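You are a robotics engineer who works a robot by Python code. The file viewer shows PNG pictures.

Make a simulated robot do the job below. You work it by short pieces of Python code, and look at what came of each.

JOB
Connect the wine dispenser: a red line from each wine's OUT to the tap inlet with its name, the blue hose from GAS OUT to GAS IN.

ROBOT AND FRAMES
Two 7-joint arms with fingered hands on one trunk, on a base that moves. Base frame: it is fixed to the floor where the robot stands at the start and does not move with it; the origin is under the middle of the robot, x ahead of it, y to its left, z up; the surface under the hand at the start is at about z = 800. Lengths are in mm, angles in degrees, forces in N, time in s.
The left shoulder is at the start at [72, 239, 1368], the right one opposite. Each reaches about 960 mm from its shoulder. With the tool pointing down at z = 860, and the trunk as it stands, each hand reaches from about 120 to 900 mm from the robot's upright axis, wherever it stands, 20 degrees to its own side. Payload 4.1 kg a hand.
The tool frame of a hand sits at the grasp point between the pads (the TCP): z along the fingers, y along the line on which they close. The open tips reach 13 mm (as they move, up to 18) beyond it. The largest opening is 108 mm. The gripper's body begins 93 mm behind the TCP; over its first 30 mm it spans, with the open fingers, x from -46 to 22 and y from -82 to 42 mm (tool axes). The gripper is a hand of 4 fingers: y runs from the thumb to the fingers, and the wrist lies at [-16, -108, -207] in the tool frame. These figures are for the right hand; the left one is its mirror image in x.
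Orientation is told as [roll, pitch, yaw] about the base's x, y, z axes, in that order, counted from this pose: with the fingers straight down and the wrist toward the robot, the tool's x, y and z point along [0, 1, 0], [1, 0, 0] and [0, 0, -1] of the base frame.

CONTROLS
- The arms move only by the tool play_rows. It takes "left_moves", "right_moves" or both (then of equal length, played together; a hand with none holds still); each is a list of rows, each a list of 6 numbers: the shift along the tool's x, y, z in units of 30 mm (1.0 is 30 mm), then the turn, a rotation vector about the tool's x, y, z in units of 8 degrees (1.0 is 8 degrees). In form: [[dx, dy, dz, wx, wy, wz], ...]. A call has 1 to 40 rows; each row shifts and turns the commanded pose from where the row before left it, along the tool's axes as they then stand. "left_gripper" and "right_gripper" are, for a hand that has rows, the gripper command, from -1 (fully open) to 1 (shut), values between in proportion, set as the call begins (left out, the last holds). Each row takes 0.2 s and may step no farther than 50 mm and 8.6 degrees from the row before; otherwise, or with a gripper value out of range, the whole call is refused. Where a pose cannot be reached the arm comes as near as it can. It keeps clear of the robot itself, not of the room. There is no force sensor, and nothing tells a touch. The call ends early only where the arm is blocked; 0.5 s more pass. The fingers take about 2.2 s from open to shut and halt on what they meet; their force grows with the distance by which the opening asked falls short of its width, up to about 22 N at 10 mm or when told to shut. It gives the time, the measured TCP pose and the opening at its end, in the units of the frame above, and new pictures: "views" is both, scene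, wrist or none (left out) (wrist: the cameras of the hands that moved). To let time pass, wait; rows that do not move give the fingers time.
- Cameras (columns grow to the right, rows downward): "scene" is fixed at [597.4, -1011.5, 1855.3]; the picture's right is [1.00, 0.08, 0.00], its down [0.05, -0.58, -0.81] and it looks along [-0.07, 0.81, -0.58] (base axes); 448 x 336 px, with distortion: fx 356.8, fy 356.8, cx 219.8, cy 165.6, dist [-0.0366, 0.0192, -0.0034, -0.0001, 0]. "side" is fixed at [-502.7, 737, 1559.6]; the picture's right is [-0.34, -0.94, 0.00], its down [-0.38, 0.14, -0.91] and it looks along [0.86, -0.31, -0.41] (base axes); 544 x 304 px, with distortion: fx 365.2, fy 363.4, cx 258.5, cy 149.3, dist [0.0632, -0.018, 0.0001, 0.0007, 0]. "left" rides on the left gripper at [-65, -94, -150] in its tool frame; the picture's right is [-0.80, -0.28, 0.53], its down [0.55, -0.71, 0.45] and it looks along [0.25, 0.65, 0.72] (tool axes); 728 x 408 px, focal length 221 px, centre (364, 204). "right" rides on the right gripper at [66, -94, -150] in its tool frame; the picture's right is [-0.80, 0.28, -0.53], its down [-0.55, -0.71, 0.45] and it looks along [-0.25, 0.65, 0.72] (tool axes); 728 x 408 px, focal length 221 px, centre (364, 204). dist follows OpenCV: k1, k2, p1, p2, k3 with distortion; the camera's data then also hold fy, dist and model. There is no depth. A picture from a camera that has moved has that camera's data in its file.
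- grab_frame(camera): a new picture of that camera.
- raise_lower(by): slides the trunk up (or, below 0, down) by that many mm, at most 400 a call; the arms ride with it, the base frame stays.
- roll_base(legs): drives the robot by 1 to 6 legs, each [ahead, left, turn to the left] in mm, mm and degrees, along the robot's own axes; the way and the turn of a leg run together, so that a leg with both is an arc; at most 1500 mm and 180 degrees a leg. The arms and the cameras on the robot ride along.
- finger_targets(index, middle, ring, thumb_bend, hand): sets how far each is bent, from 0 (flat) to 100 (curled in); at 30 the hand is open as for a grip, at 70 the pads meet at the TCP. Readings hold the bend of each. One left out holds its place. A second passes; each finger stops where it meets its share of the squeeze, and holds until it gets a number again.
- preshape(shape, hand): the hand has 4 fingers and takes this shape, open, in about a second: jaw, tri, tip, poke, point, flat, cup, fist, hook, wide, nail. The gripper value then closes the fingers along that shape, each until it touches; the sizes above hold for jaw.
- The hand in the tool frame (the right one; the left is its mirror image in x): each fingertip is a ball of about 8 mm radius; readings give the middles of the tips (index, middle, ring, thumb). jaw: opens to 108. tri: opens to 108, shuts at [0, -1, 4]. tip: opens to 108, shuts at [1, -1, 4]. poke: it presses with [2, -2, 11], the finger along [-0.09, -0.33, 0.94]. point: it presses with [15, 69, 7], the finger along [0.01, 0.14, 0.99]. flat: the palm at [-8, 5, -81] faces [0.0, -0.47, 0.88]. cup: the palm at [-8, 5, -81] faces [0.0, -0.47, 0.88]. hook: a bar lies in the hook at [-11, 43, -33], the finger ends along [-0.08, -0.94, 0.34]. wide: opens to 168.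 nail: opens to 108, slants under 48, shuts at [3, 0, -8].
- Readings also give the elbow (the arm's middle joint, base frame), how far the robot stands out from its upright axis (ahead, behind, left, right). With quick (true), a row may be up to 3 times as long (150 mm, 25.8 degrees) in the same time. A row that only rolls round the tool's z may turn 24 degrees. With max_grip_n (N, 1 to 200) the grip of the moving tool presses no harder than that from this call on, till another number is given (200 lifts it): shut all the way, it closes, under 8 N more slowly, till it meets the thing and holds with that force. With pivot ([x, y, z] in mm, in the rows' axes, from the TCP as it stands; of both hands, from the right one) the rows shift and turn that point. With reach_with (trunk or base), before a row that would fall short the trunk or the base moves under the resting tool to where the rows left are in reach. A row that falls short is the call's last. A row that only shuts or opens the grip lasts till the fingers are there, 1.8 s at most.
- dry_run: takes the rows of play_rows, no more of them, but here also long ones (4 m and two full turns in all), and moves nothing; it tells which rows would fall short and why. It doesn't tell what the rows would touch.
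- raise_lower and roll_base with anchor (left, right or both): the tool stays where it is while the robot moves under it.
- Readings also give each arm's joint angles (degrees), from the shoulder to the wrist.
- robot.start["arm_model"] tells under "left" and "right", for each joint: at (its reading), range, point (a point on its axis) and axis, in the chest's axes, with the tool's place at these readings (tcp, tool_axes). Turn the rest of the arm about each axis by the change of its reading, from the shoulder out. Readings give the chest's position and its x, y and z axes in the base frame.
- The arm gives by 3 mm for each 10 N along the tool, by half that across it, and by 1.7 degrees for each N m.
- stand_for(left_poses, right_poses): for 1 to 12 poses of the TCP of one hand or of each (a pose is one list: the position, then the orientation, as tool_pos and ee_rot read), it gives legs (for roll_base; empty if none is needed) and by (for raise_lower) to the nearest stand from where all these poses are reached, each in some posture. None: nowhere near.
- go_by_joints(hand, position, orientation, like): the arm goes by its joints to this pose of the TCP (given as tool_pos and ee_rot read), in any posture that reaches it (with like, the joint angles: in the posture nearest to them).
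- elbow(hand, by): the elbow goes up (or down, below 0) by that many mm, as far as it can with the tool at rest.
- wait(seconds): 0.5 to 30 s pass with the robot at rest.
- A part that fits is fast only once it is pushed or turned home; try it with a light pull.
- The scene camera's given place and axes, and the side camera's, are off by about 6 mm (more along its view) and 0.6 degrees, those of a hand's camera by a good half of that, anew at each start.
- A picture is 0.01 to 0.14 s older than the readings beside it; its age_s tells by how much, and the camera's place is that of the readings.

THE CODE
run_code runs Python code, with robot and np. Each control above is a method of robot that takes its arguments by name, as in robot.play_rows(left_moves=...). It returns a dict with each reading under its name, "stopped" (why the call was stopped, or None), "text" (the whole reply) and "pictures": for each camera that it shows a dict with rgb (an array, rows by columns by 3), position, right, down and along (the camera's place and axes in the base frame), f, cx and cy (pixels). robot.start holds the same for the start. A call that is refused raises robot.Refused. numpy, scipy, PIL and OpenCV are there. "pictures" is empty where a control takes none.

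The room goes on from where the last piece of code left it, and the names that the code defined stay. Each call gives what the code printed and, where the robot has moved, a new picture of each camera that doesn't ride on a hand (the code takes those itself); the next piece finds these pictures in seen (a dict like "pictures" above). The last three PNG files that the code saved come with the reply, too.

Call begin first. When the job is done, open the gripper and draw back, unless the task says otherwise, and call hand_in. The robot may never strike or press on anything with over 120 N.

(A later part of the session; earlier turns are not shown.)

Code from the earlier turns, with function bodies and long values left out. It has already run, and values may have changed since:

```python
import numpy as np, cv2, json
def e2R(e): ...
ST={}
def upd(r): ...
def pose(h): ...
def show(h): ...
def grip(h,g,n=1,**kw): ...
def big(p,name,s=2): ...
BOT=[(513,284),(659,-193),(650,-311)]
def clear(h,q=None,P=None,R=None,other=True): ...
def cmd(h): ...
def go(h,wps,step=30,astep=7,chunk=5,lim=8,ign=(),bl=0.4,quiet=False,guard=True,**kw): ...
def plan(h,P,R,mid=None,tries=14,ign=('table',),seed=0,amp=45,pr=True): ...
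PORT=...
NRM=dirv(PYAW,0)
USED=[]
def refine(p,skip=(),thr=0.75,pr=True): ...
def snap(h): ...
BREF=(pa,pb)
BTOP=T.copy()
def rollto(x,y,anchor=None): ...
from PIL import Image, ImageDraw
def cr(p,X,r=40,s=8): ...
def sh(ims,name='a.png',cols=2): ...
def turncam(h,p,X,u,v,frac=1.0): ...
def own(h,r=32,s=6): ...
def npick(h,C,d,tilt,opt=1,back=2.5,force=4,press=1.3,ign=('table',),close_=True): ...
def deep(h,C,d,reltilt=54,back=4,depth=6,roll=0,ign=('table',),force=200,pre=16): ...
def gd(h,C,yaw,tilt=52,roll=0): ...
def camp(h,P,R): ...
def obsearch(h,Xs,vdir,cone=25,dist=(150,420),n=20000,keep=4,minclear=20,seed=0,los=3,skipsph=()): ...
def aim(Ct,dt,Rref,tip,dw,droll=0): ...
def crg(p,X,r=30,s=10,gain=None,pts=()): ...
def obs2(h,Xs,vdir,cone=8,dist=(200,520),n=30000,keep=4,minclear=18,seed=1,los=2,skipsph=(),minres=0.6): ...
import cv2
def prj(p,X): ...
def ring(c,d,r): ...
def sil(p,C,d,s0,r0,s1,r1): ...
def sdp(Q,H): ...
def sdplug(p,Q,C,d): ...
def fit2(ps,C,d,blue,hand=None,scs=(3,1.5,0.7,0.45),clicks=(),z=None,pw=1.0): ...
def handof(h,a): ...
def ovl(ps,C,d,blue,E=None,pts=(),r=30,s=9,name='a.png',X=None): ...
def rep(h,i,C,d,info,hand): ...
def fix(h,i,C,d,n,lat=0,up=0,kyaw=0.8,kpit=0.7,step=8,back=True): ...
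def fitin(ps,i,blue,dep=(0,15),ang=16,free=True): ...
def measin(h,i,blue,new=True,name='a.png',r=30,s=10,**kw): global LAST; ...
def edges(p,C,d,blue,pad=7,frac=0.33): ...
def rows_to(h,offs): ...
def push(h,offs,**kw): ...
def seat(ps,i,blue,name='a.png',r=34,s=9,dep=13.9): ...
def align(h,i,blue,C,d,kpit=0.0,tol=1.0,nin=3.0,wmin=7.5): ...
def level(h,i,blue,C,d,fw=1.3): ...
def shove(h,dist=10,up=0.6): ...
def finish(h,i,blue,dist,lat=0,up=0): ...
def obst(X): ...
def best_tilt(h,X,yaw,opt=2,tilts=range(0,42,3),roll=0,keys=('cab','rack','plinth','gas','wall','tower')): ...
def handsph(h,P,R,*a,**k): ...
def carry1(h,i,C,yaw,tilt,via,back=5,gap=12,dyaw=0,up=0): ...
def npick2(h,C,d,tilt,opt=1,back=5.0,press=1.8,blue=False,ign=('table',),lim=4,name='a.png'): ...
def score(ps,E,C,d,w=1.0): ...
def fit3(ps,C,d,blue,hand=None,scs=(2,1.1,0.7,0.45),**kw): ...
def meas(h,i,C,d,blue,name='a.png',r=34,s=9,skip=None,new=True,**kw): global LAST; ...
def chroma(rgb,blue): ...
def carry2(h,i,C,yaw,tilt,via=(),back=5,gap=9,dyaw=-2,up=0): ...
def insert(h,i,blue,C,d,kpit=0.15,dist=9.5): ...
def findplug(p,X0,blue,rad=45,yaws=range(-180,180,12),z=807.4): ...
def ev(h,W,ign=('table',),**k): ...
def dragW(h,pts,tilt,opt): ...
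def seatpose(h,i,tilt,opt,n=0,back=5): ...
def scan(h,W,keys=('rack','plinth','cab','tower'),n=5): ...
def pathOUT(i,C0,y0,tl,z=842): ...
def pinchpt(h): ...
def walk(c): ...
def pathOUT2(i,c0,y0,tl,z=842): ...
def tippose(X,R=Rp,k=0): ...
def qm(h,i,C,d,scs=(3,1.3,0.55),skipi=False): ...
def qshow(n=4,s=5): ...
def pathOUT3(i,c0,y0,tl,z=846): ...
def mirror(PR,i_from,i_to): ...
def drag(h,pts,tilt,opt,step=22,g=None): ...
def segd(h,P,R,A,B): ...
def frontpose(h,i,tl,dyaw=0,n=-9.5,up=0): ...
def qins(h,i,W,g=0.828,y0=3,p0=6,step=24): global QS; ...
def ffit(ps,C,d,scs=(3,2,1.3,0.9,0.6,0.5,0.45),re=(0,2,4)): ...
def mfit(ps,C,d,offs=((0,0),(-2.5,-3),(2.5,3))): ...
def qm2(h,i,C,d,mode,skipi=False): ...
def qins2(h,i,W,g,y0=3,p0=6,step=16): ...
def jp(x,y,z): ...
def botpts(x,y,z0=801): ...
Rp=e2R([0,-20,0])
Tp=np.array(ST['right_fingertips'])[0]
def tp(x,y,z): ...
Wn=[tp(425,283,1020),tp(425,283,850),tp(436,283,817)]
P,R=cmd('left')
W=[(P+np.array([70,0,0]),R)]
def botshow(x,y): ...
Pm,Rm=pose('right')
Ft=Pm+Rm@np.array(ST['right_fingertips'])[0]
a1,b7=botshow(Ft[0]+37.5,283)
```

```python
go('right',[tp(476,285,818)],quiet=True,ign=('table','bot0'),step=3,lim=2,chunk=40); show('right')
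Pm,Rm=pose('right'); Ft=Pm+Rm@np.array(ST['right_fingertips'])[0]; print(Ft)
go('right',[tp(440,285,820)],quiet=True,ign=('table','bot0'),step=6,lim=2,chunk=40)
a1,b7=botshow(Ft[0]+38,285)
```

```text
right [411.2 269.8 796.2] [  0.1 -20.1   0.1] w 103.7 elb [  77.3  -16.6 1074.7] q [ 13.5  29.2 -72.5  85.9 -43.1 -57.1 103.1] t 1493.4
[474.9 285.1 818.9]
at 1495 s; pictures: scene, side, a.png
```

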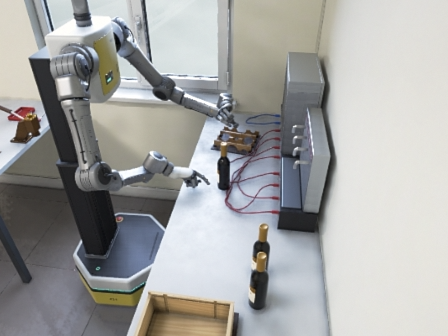

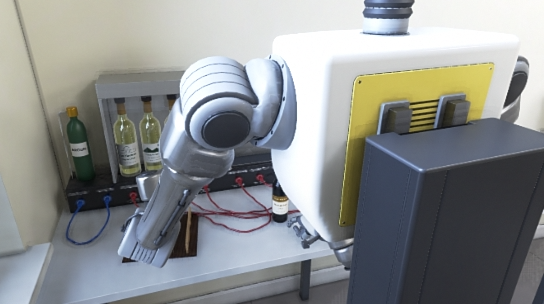

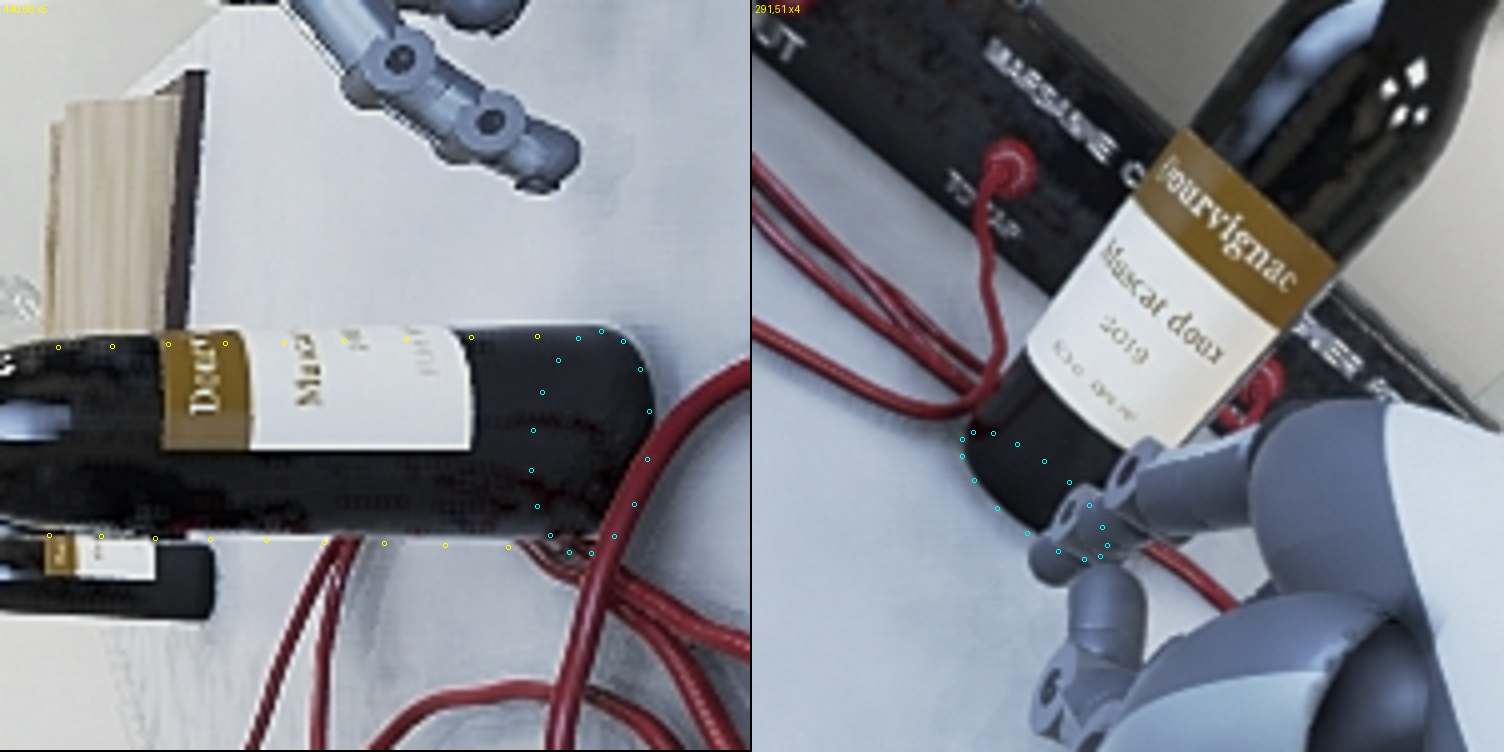

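```python
BOT[0]=(510.5,286)
print(type(BREF), (BREF.keys() if isinstance(BREF,dict) else len(BREF)), type(BTOP))
def unwrap(p,x,y,r=29.5,z0=820,z1=935):
    az=np.radians(np.arange(90,271,0.25)); zs=np.arange(z1,z0,-0.5)
    A,Z=np.meshgrid(az,zs); X=np.stack([x+r*np.cos(A),y+r*np.sin(A),Z],-1).reshape(-1,3)
    uv=np.array(prj(p,X)).reshape(len(zs),len(az),2).astype(np.float32)
    im=cv2.remap(np.ascontiguousarray(p['rgb']),uv[...,0],uv[...,1],cv2.INTER_CUBIC)
    im=Image.fromarray(im); dr_=ImageDraw.Draw(im)
    for a_ in range(90,271,15): dr_.line([((a_-90)*4,0),((a_-90)*4,8)],fill='yellow'); dr_.text(((a_-90)*4+2,8),str(a_),fill='yellow')
    return im
refs=[BREF] if isinstance(BREF,dict) and 'rgb' in BREF else list(BREF.values() if isinstance(BREF,dict) else BREF)
ims=[]
for p_ in refs:
    try: print(np.round(p_['position'])); ims.append(unwrap(p_,516.4,282.5))
    except Exception as ex: print('ref',ex)
ims.append(unwrap(b7,510.5,286)); print(np.round(b7['position']))
sh(ims,cols=1)
```

```text
<class 'tuple'> 2 <class 'numpy.ndarray'>
[ 473.  266. 1258.]
[ 446.  487. 1150.]
[241. 335. 910.]
at 1495 s; pictures: a.png
```

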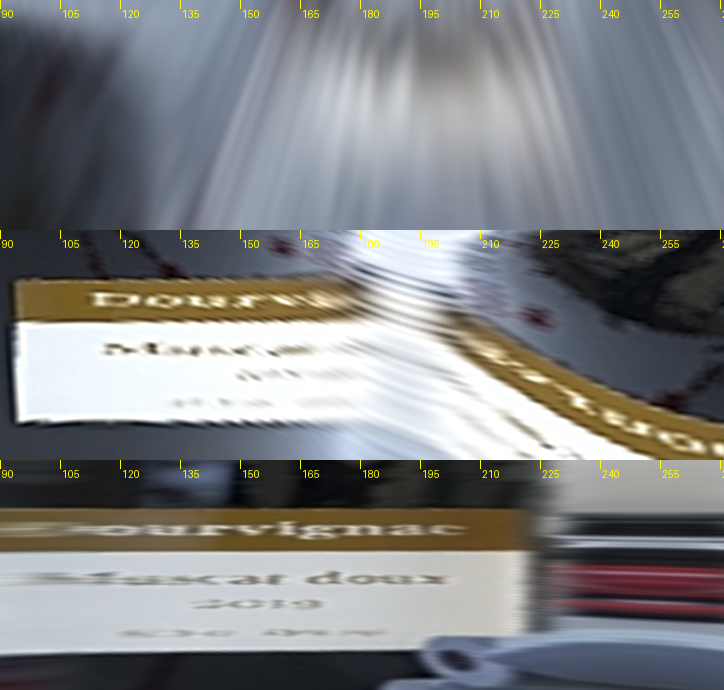

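```python
W=[tp(400,270,860),(np.array([340.,120,960]),e2R([0,-15,0]))]; print(ev('right',W))
go('right',W,quiet=True,ign=('table',))
upd(robot.preshape(shape='jaw',hand='right')); grip('right',-1.0,max_grip_n=200); show('right')
P,R=cmd('left')
go('left',[(P+np.array([-40,130,50]),R)],quiet=True); show('left')
for sd in range(4):
    W=plan('left',np.array([560.,690,990]),e2R([-20,-10,40]),tries=14,seed=sd,pr=False); print(sd,ev('left',W))
```

```text
err 0 marg 16 clear 51 ('bot0', 14, 0) q [  7.  61. -66. 128. -27. -64.  92.] elb [  24. -183. 1205.]
right [339.4 119.1 959.6] [  0.  -15.2  -0.1] w 107.0 elb [  25.1 -183.2 1214. ] q [  6.7  62.4 -66.8 128.7 -28.  -64.3  93.7] t 1499.7
left [ 502.8  613.6 1065.1] [  69.8  -29.6 -130.4] w 26.7 elb [ 113.4  815.  1109.9] q [ 16.5  32.9 -11.3  65.5 -49.2  82.5  23.8] t 1501.3
0 err 0 marg 40 clear 127 ('rack', 0, 1) q [ 15.  35. -32. 103.  -7. -69.  90.] elb [  99.  815. 1108.]
1 err 0 marg 40 clear 127 ('rack', 0, 1) q [ 15.  35. -32. 103.  -7. -69.  90.] elb [  99.  815. 1108.]
2 err 0 marg 40 clear 127 ('rack', 0, 1) q [ 15.  35. -32. 103.  -7. -69.  90.] elb [  99.  815. 1108.]
3 err 0 marg 40 clear 127 ('rack', 0, 1) q [ 15.  35. -32. 103.  -7. -69.  90.] elb [  99.  815. 1108.]
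at 1501 s; pictures: scene, side
```

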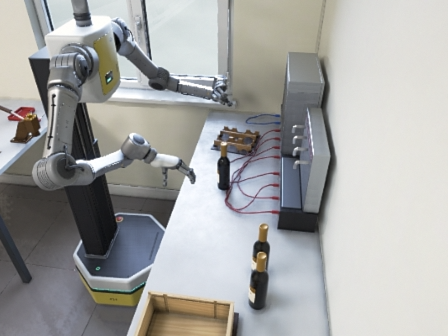

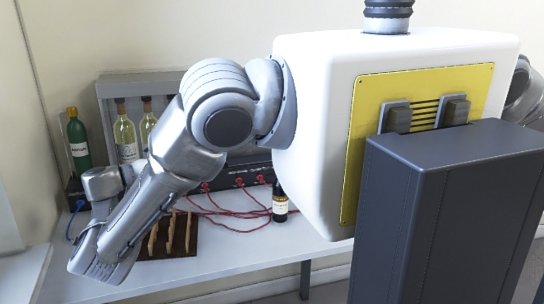

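```python
go('left',W,quiet=True); show('left')
Rs=e2R([-22,0,80])
W=[(np.array([660.,730,920]),Rs)]; print(ev('left',W))
go('left',W,quiet=True); s1=snap('left')
big(s1,'b.png',2)
sh([crg(s1,PORT[i]-NRM*12,r=26,s=7) for i in (9,8,7,6,5,4)],'a.png',cols=3)
```

```text
left [561.9 689.5 988.3] [-20.1 -10.2  40. ] w 26.7 elb [  94.1  812.5 1105.3] q [ 14.6  34.1 -31.7 103.4  -7.4 -69.2  89.2] t 1507.8
err 0 marg 40 clear 59 ('rack', 15, 5) q [ 33.  17. -24.  60. -13. -75. 115.] elb [ 218.  693. 1121.]
code134:4: RuntimeWarning: divide by zero encountered in scalar divide
  g=gain or min(4,230/np.percentile(a,99.5)); im=Image.fromarray(np.clip(a*g,0,255).astype(np.uint8)).resize((2*r*s,2*r*s),Image.BICUBIC)
at 1510 s; pictures: scene, side, b.png, a.png
```

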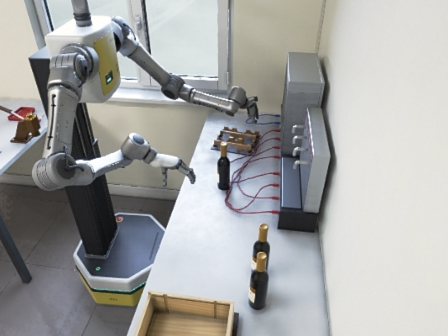

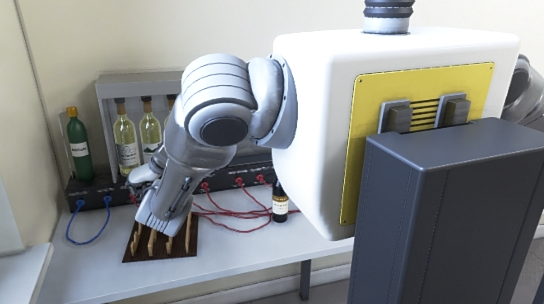

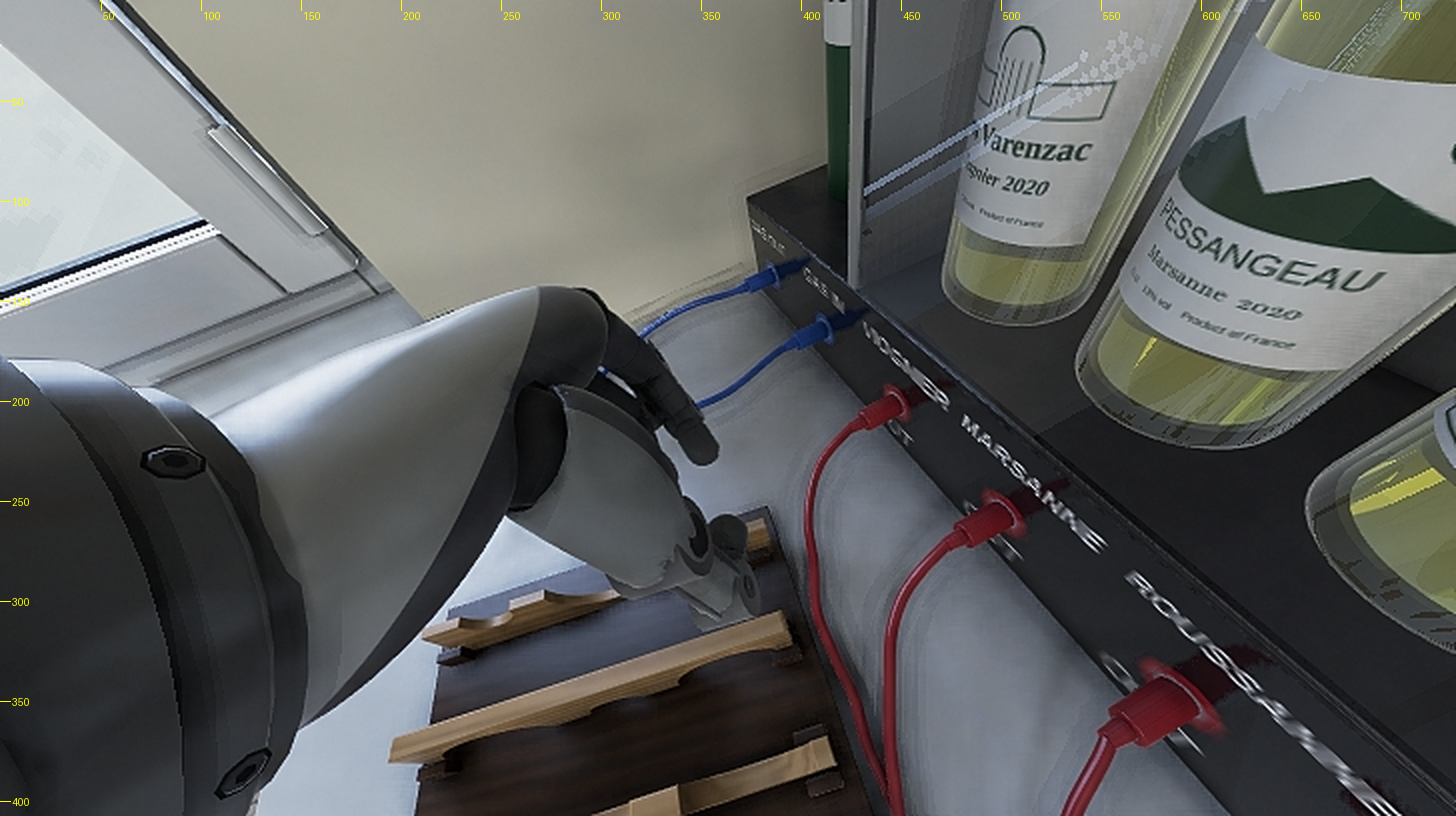

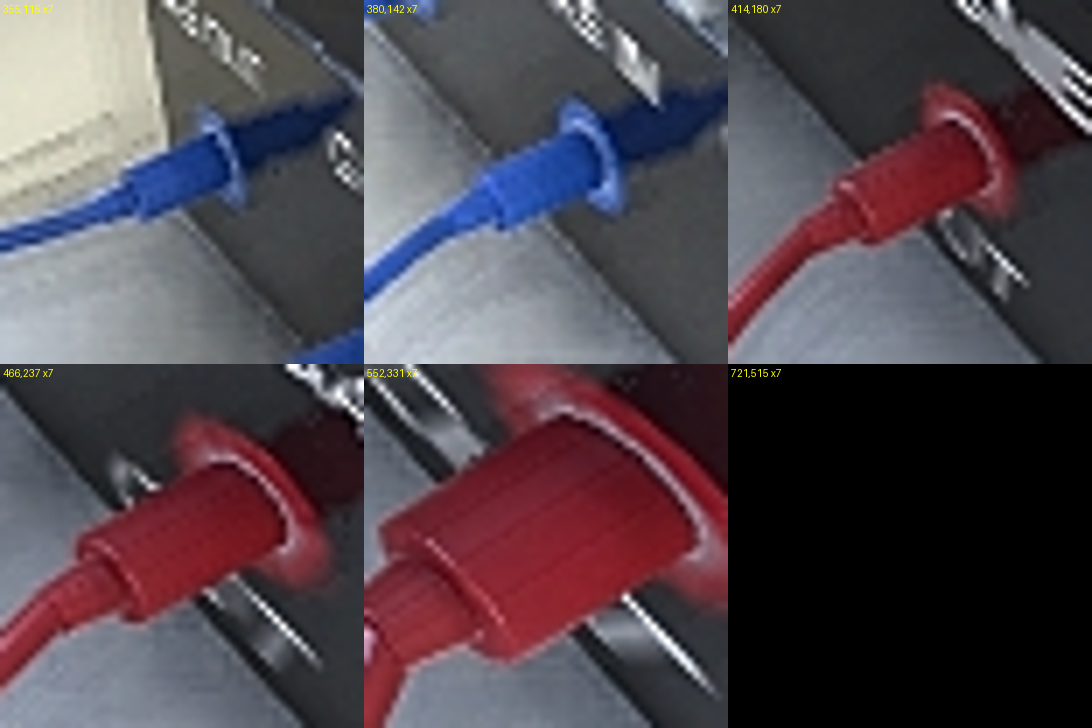

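```python
W=[(np.array([655.,560,960]),Rs)]; print(ev('left',W))
go('left',W,quiet=True); s2=snap('left')
ims=[crg(s2,PORT[4]-NRM*12,r=26,s=7),crg(s2,PORT[3]-NRM*12,r=26,s=7)]
W=[(np.array([520.,620,1010]),e2R([-15,-15,45])),(np.array([400.,660,1010]),e2R([0,-20,0]))]; print(ev('left',W))
go('left',W,quiet=True)
upd(robot.preshape(shape='jaw',hand='left')); grip('left',-1.0,max_grip_n=200); show('left')
W=[(np.array([560.,40,1000]),e2R([0,-10,-10]))]; print(ev('right',W))
go('right',W,quiet=True); s3=snap('right')
ims+=[crg(s3,PORT[i]-NRM*12,r=26,s=7) for i in (2,1,0)]
sh(ims,'a.png',cols=3); big(s3,'b.png',2)
```

```text
err 0 marg 26 clear 65 ('rack', 15, 0) q [ 38.   4. -29.  61. -19. -89. 121.] elb [ 236.  601. 1126.]
err 0 marg 16 clear 86 ('wall', 27, 12) q [ -1.  54. -44. 128. -18. -58.  74.] elb [ -10.  914. 1170.]
left [ 398.6  660.9 1010.2] [  0.  -19.9  -0.3] w 105.2 elb [  -1.9  925.9 1183.3] q [  1.   56.4 -46.6 128.6 -19.3 -58.7  76.9] t 1517.9
err 0 marg 22 clear 148 ('bot0', 14, 0) q [ 33.  60. -61. 105.  10. -57.  84.] elb [ 160. -162. 1253.]
at 1520 s; pictures: scene, side, a.png, b.png
```

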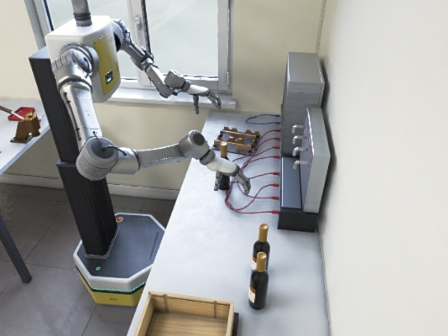

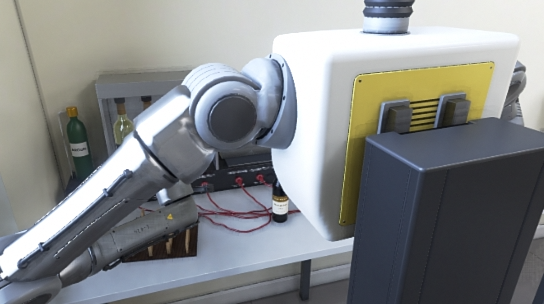

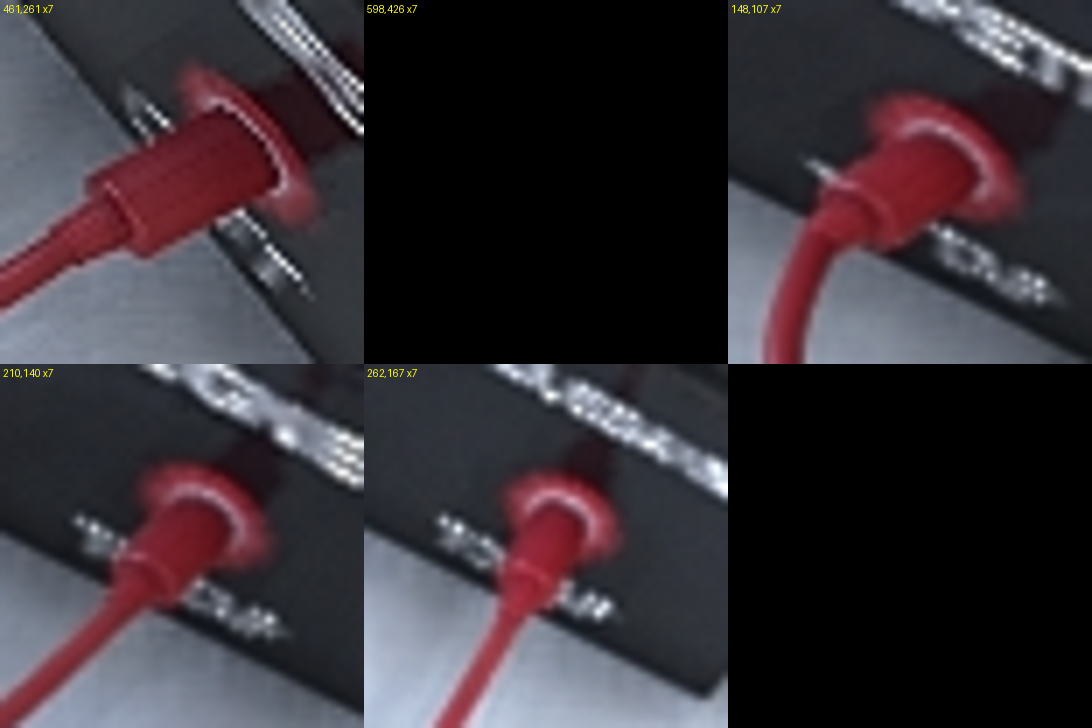

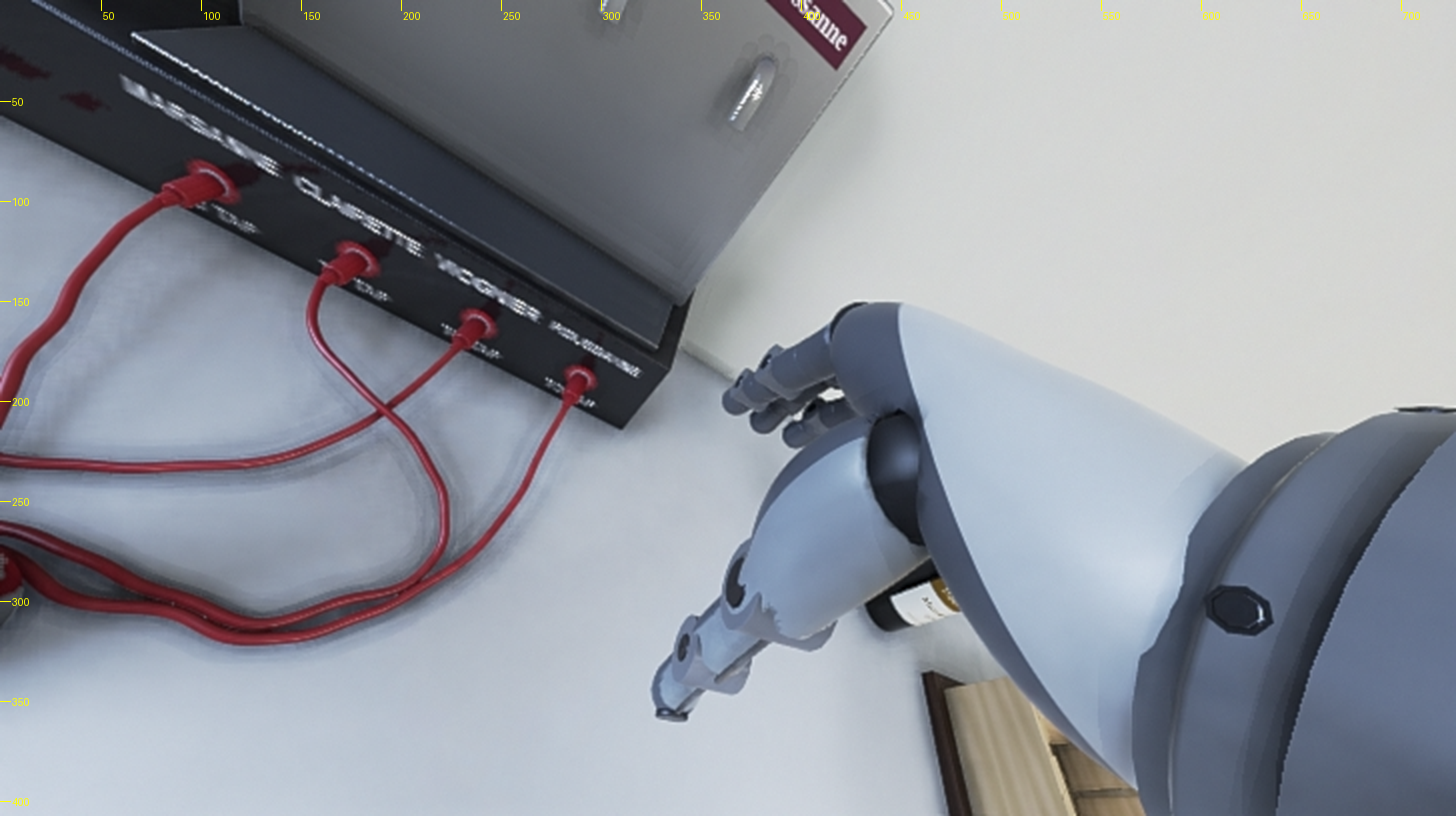

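```python
W=[(np.array([340.,60,1000]),e2R([0,-15,0]))]
try:
    print(ev('right',W))
except Exception as e:
    print('ev err',e)
r=robot.wait(seconds=0.5)
print(r['text'])
```

```text
err 0 marg 12 clear 176 ('bot0', 0, 0) q [  3.  74. -59. 132. -24. -57.  96.] elb [   4. -221. 1277.]
t: 1520.9
left_tool_pos: [399.6, 660.9, 1011.3]
left_ee_rot: [0.0, -19.9, -0.3]
left_grip_width: 105.2
left_shape: jaw
left_bend: [30.0, 30.0, 30.0, 31.0]
left_fingertips: [[-8.4, 61.8, 4.5], [9.9, 60.9, 4.0], [27.2, 62.4, -0.1], [6.5, -60.9, 2.7]]
left_joint angles: [0.8, 56.4, -46.6, 128.6, -19.5, -58.7, 76.9]
left_elbow: [-2.3, 924.0, 1180.6]
right_tool_pos: [558.8, 39.7, 1001.3]
right_ee_rot: [0.0, -9.9, -10.0]
right_grip_width: 107.0
right_shape: jaw
right_bend: [31.0, 30.0, 30.0, 26.0]
right_fingertips: [[9.0, 59.8, 4.8], [-9.1, 61.4, 3.2], [-28.2, 62.1, -0.4], [-6.8, -61.2, 2.3]]
right_joint angles: [31.5, 60.7, -60.1, 106.6, 9.4, -57.8, 83.8]
right_elbow: [156.0, -161.9, 1250.1]
trunk travel left (down, up): [-918.0, 22.0]
robot x, y, heading: [-97.7, 379.1, 0.4]
stands out: [728.0, 289.0, 625.0, 620.0]
chest position: [-93.1, 380.0, 1410.3]
chest axes: [[1.0, 0.0048, -0.0028], [-0.0048, 1.0, 0.0001], [0.0028, -0.0001, 1.0]]
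at 1521 s; pictures: scene, side
```

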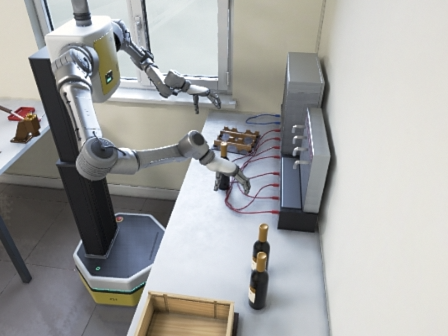

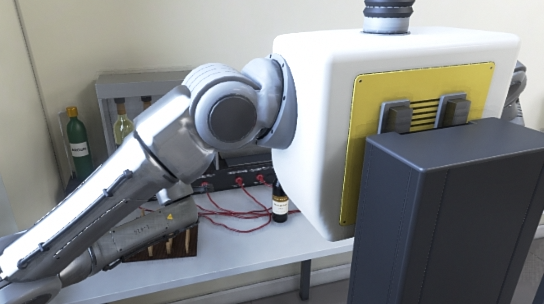

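```python
go('right',W,quiet=True)
r=robot.wait(seconds=2)
print(r['right_tool_pos'],r['right_ee_rot'],r['stopped'])
from PIL import Image
for c in ['right','left','scene']:
    g=robot.grab_frame(camera=c)
    im=Image.fromarray(g['pictures'][c]['rgb'])
    if c=='scene':
        im=im.crop((190,90,340,250)).resize((900,960),Image.LANCZOS)
    else:
        im=im.resize((im.width*2,im.height*2),Image.LANCZOS)
    im.save(f'final_{c}.png')
```

```text
[339.9, 61.1, 999.1] [-0.1, -15.0, -0.1] None
at 1526 s; pictures: scene, side, final_right.png, final_left.png, final_scene.png
```

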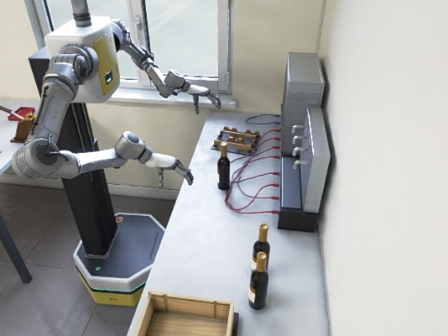

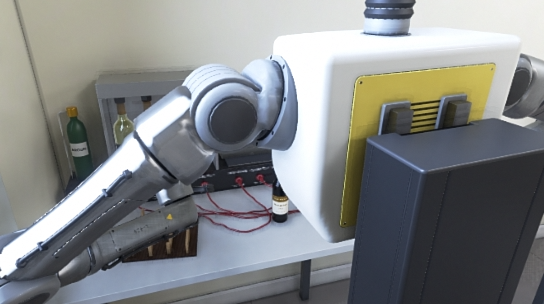

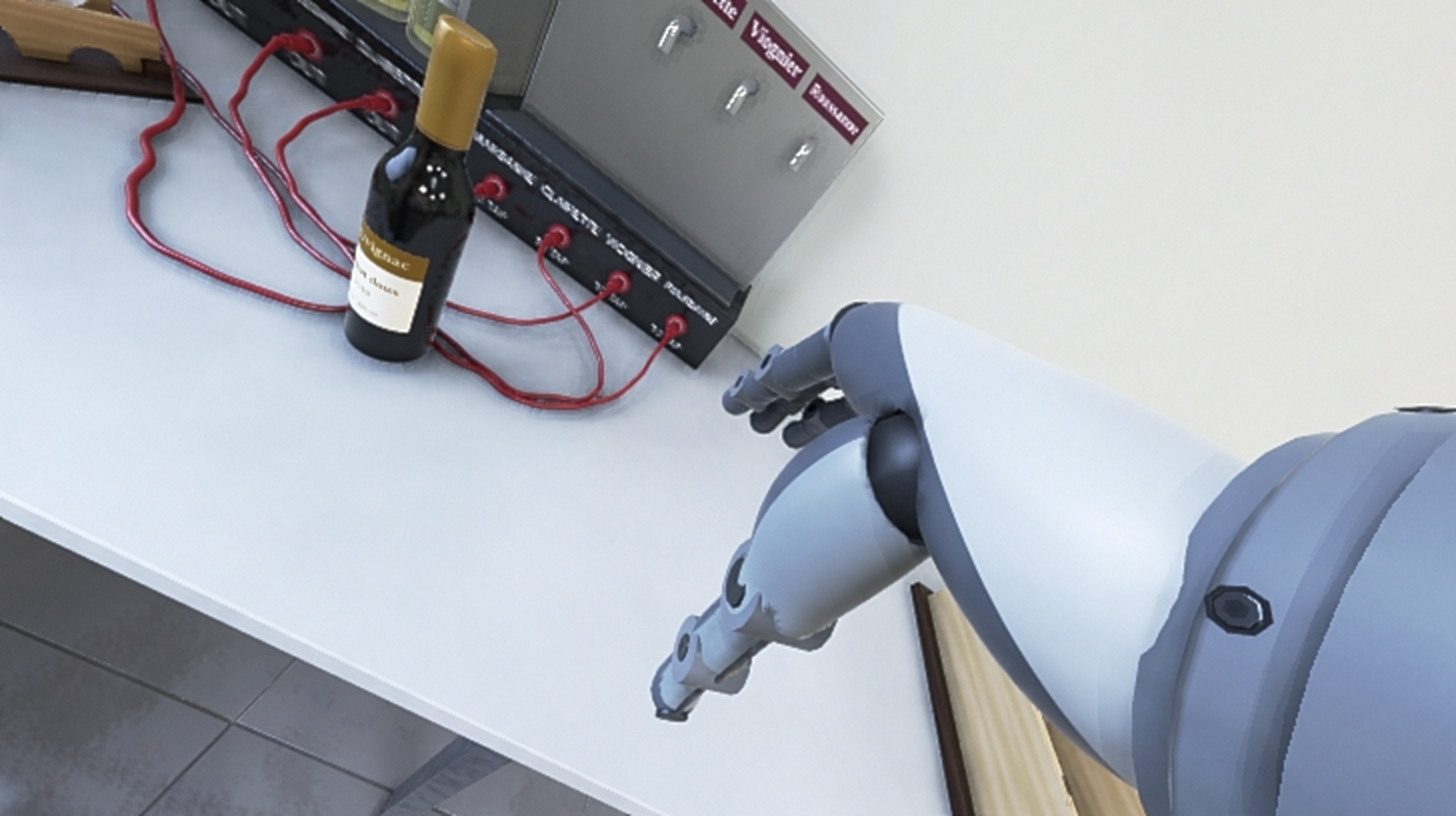

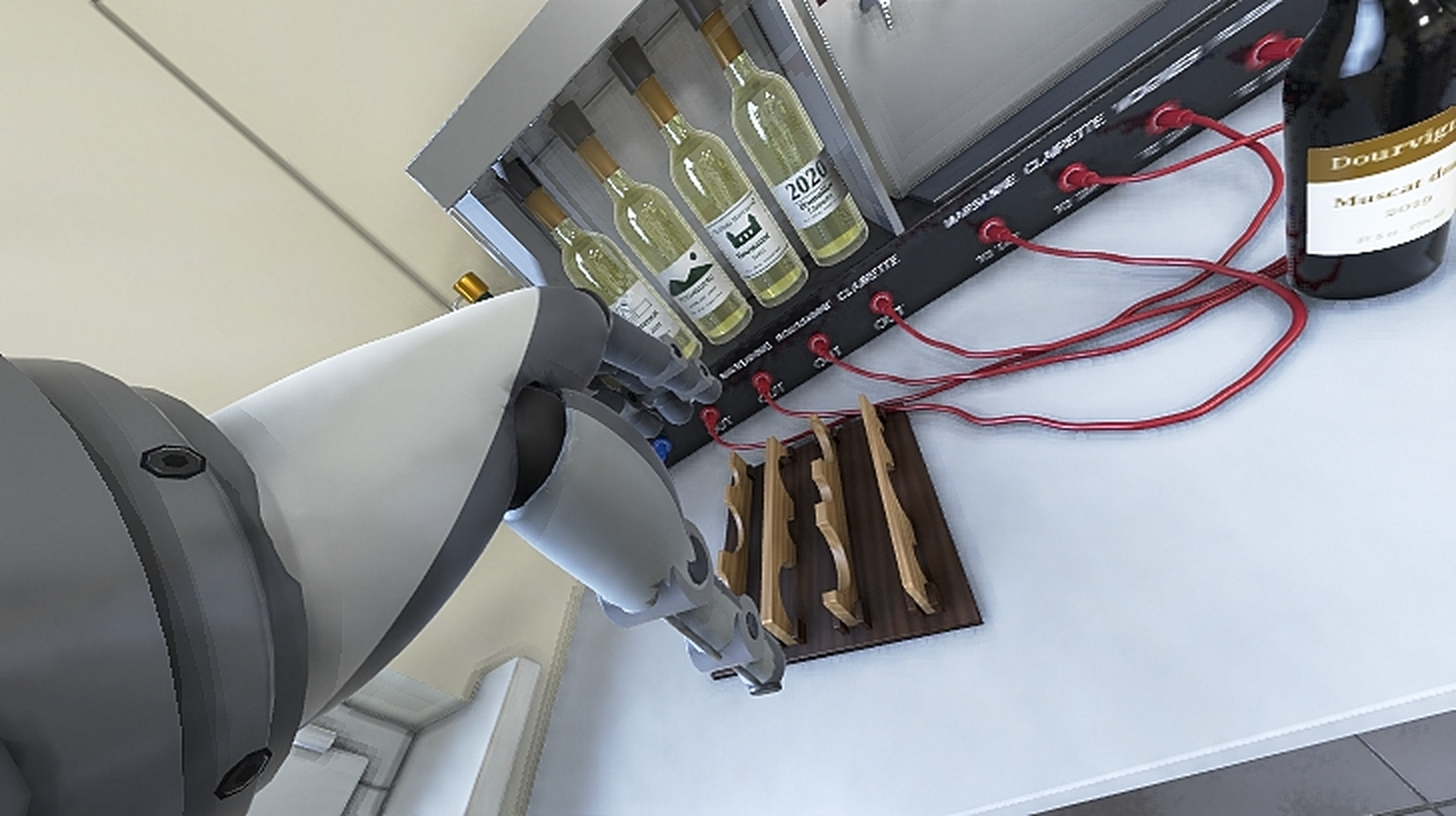

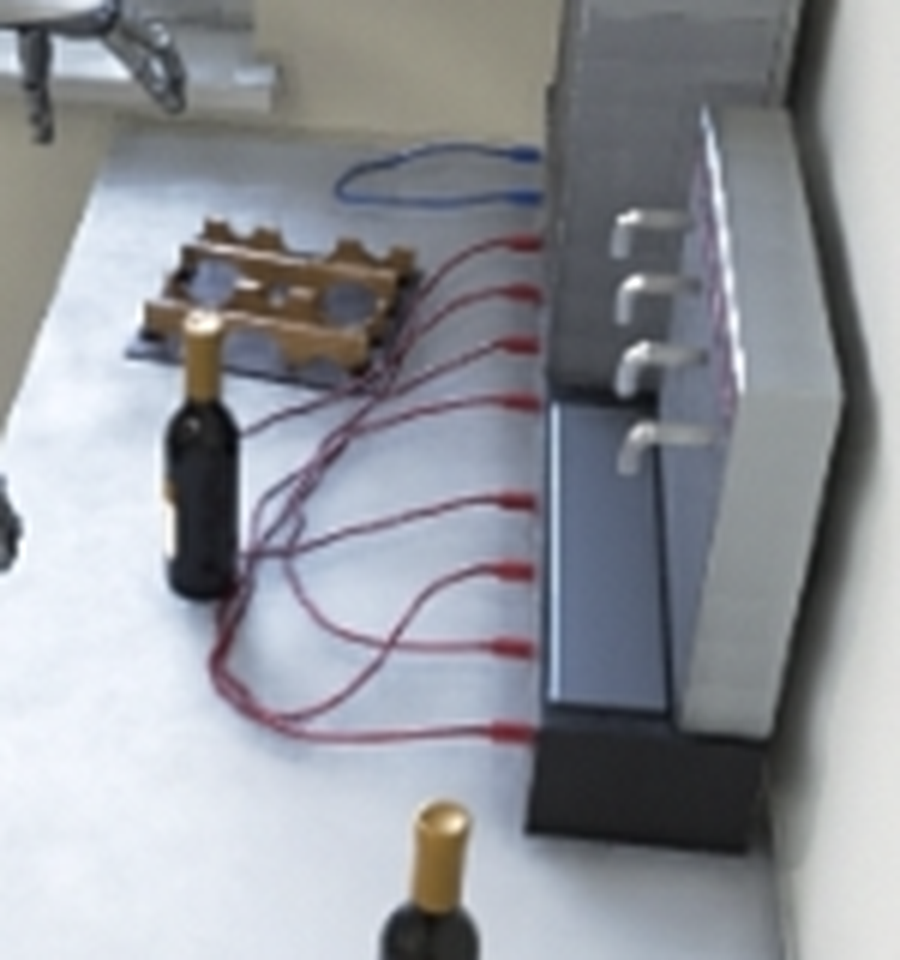

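Request:
hand_in()

```text
Handed in.
```

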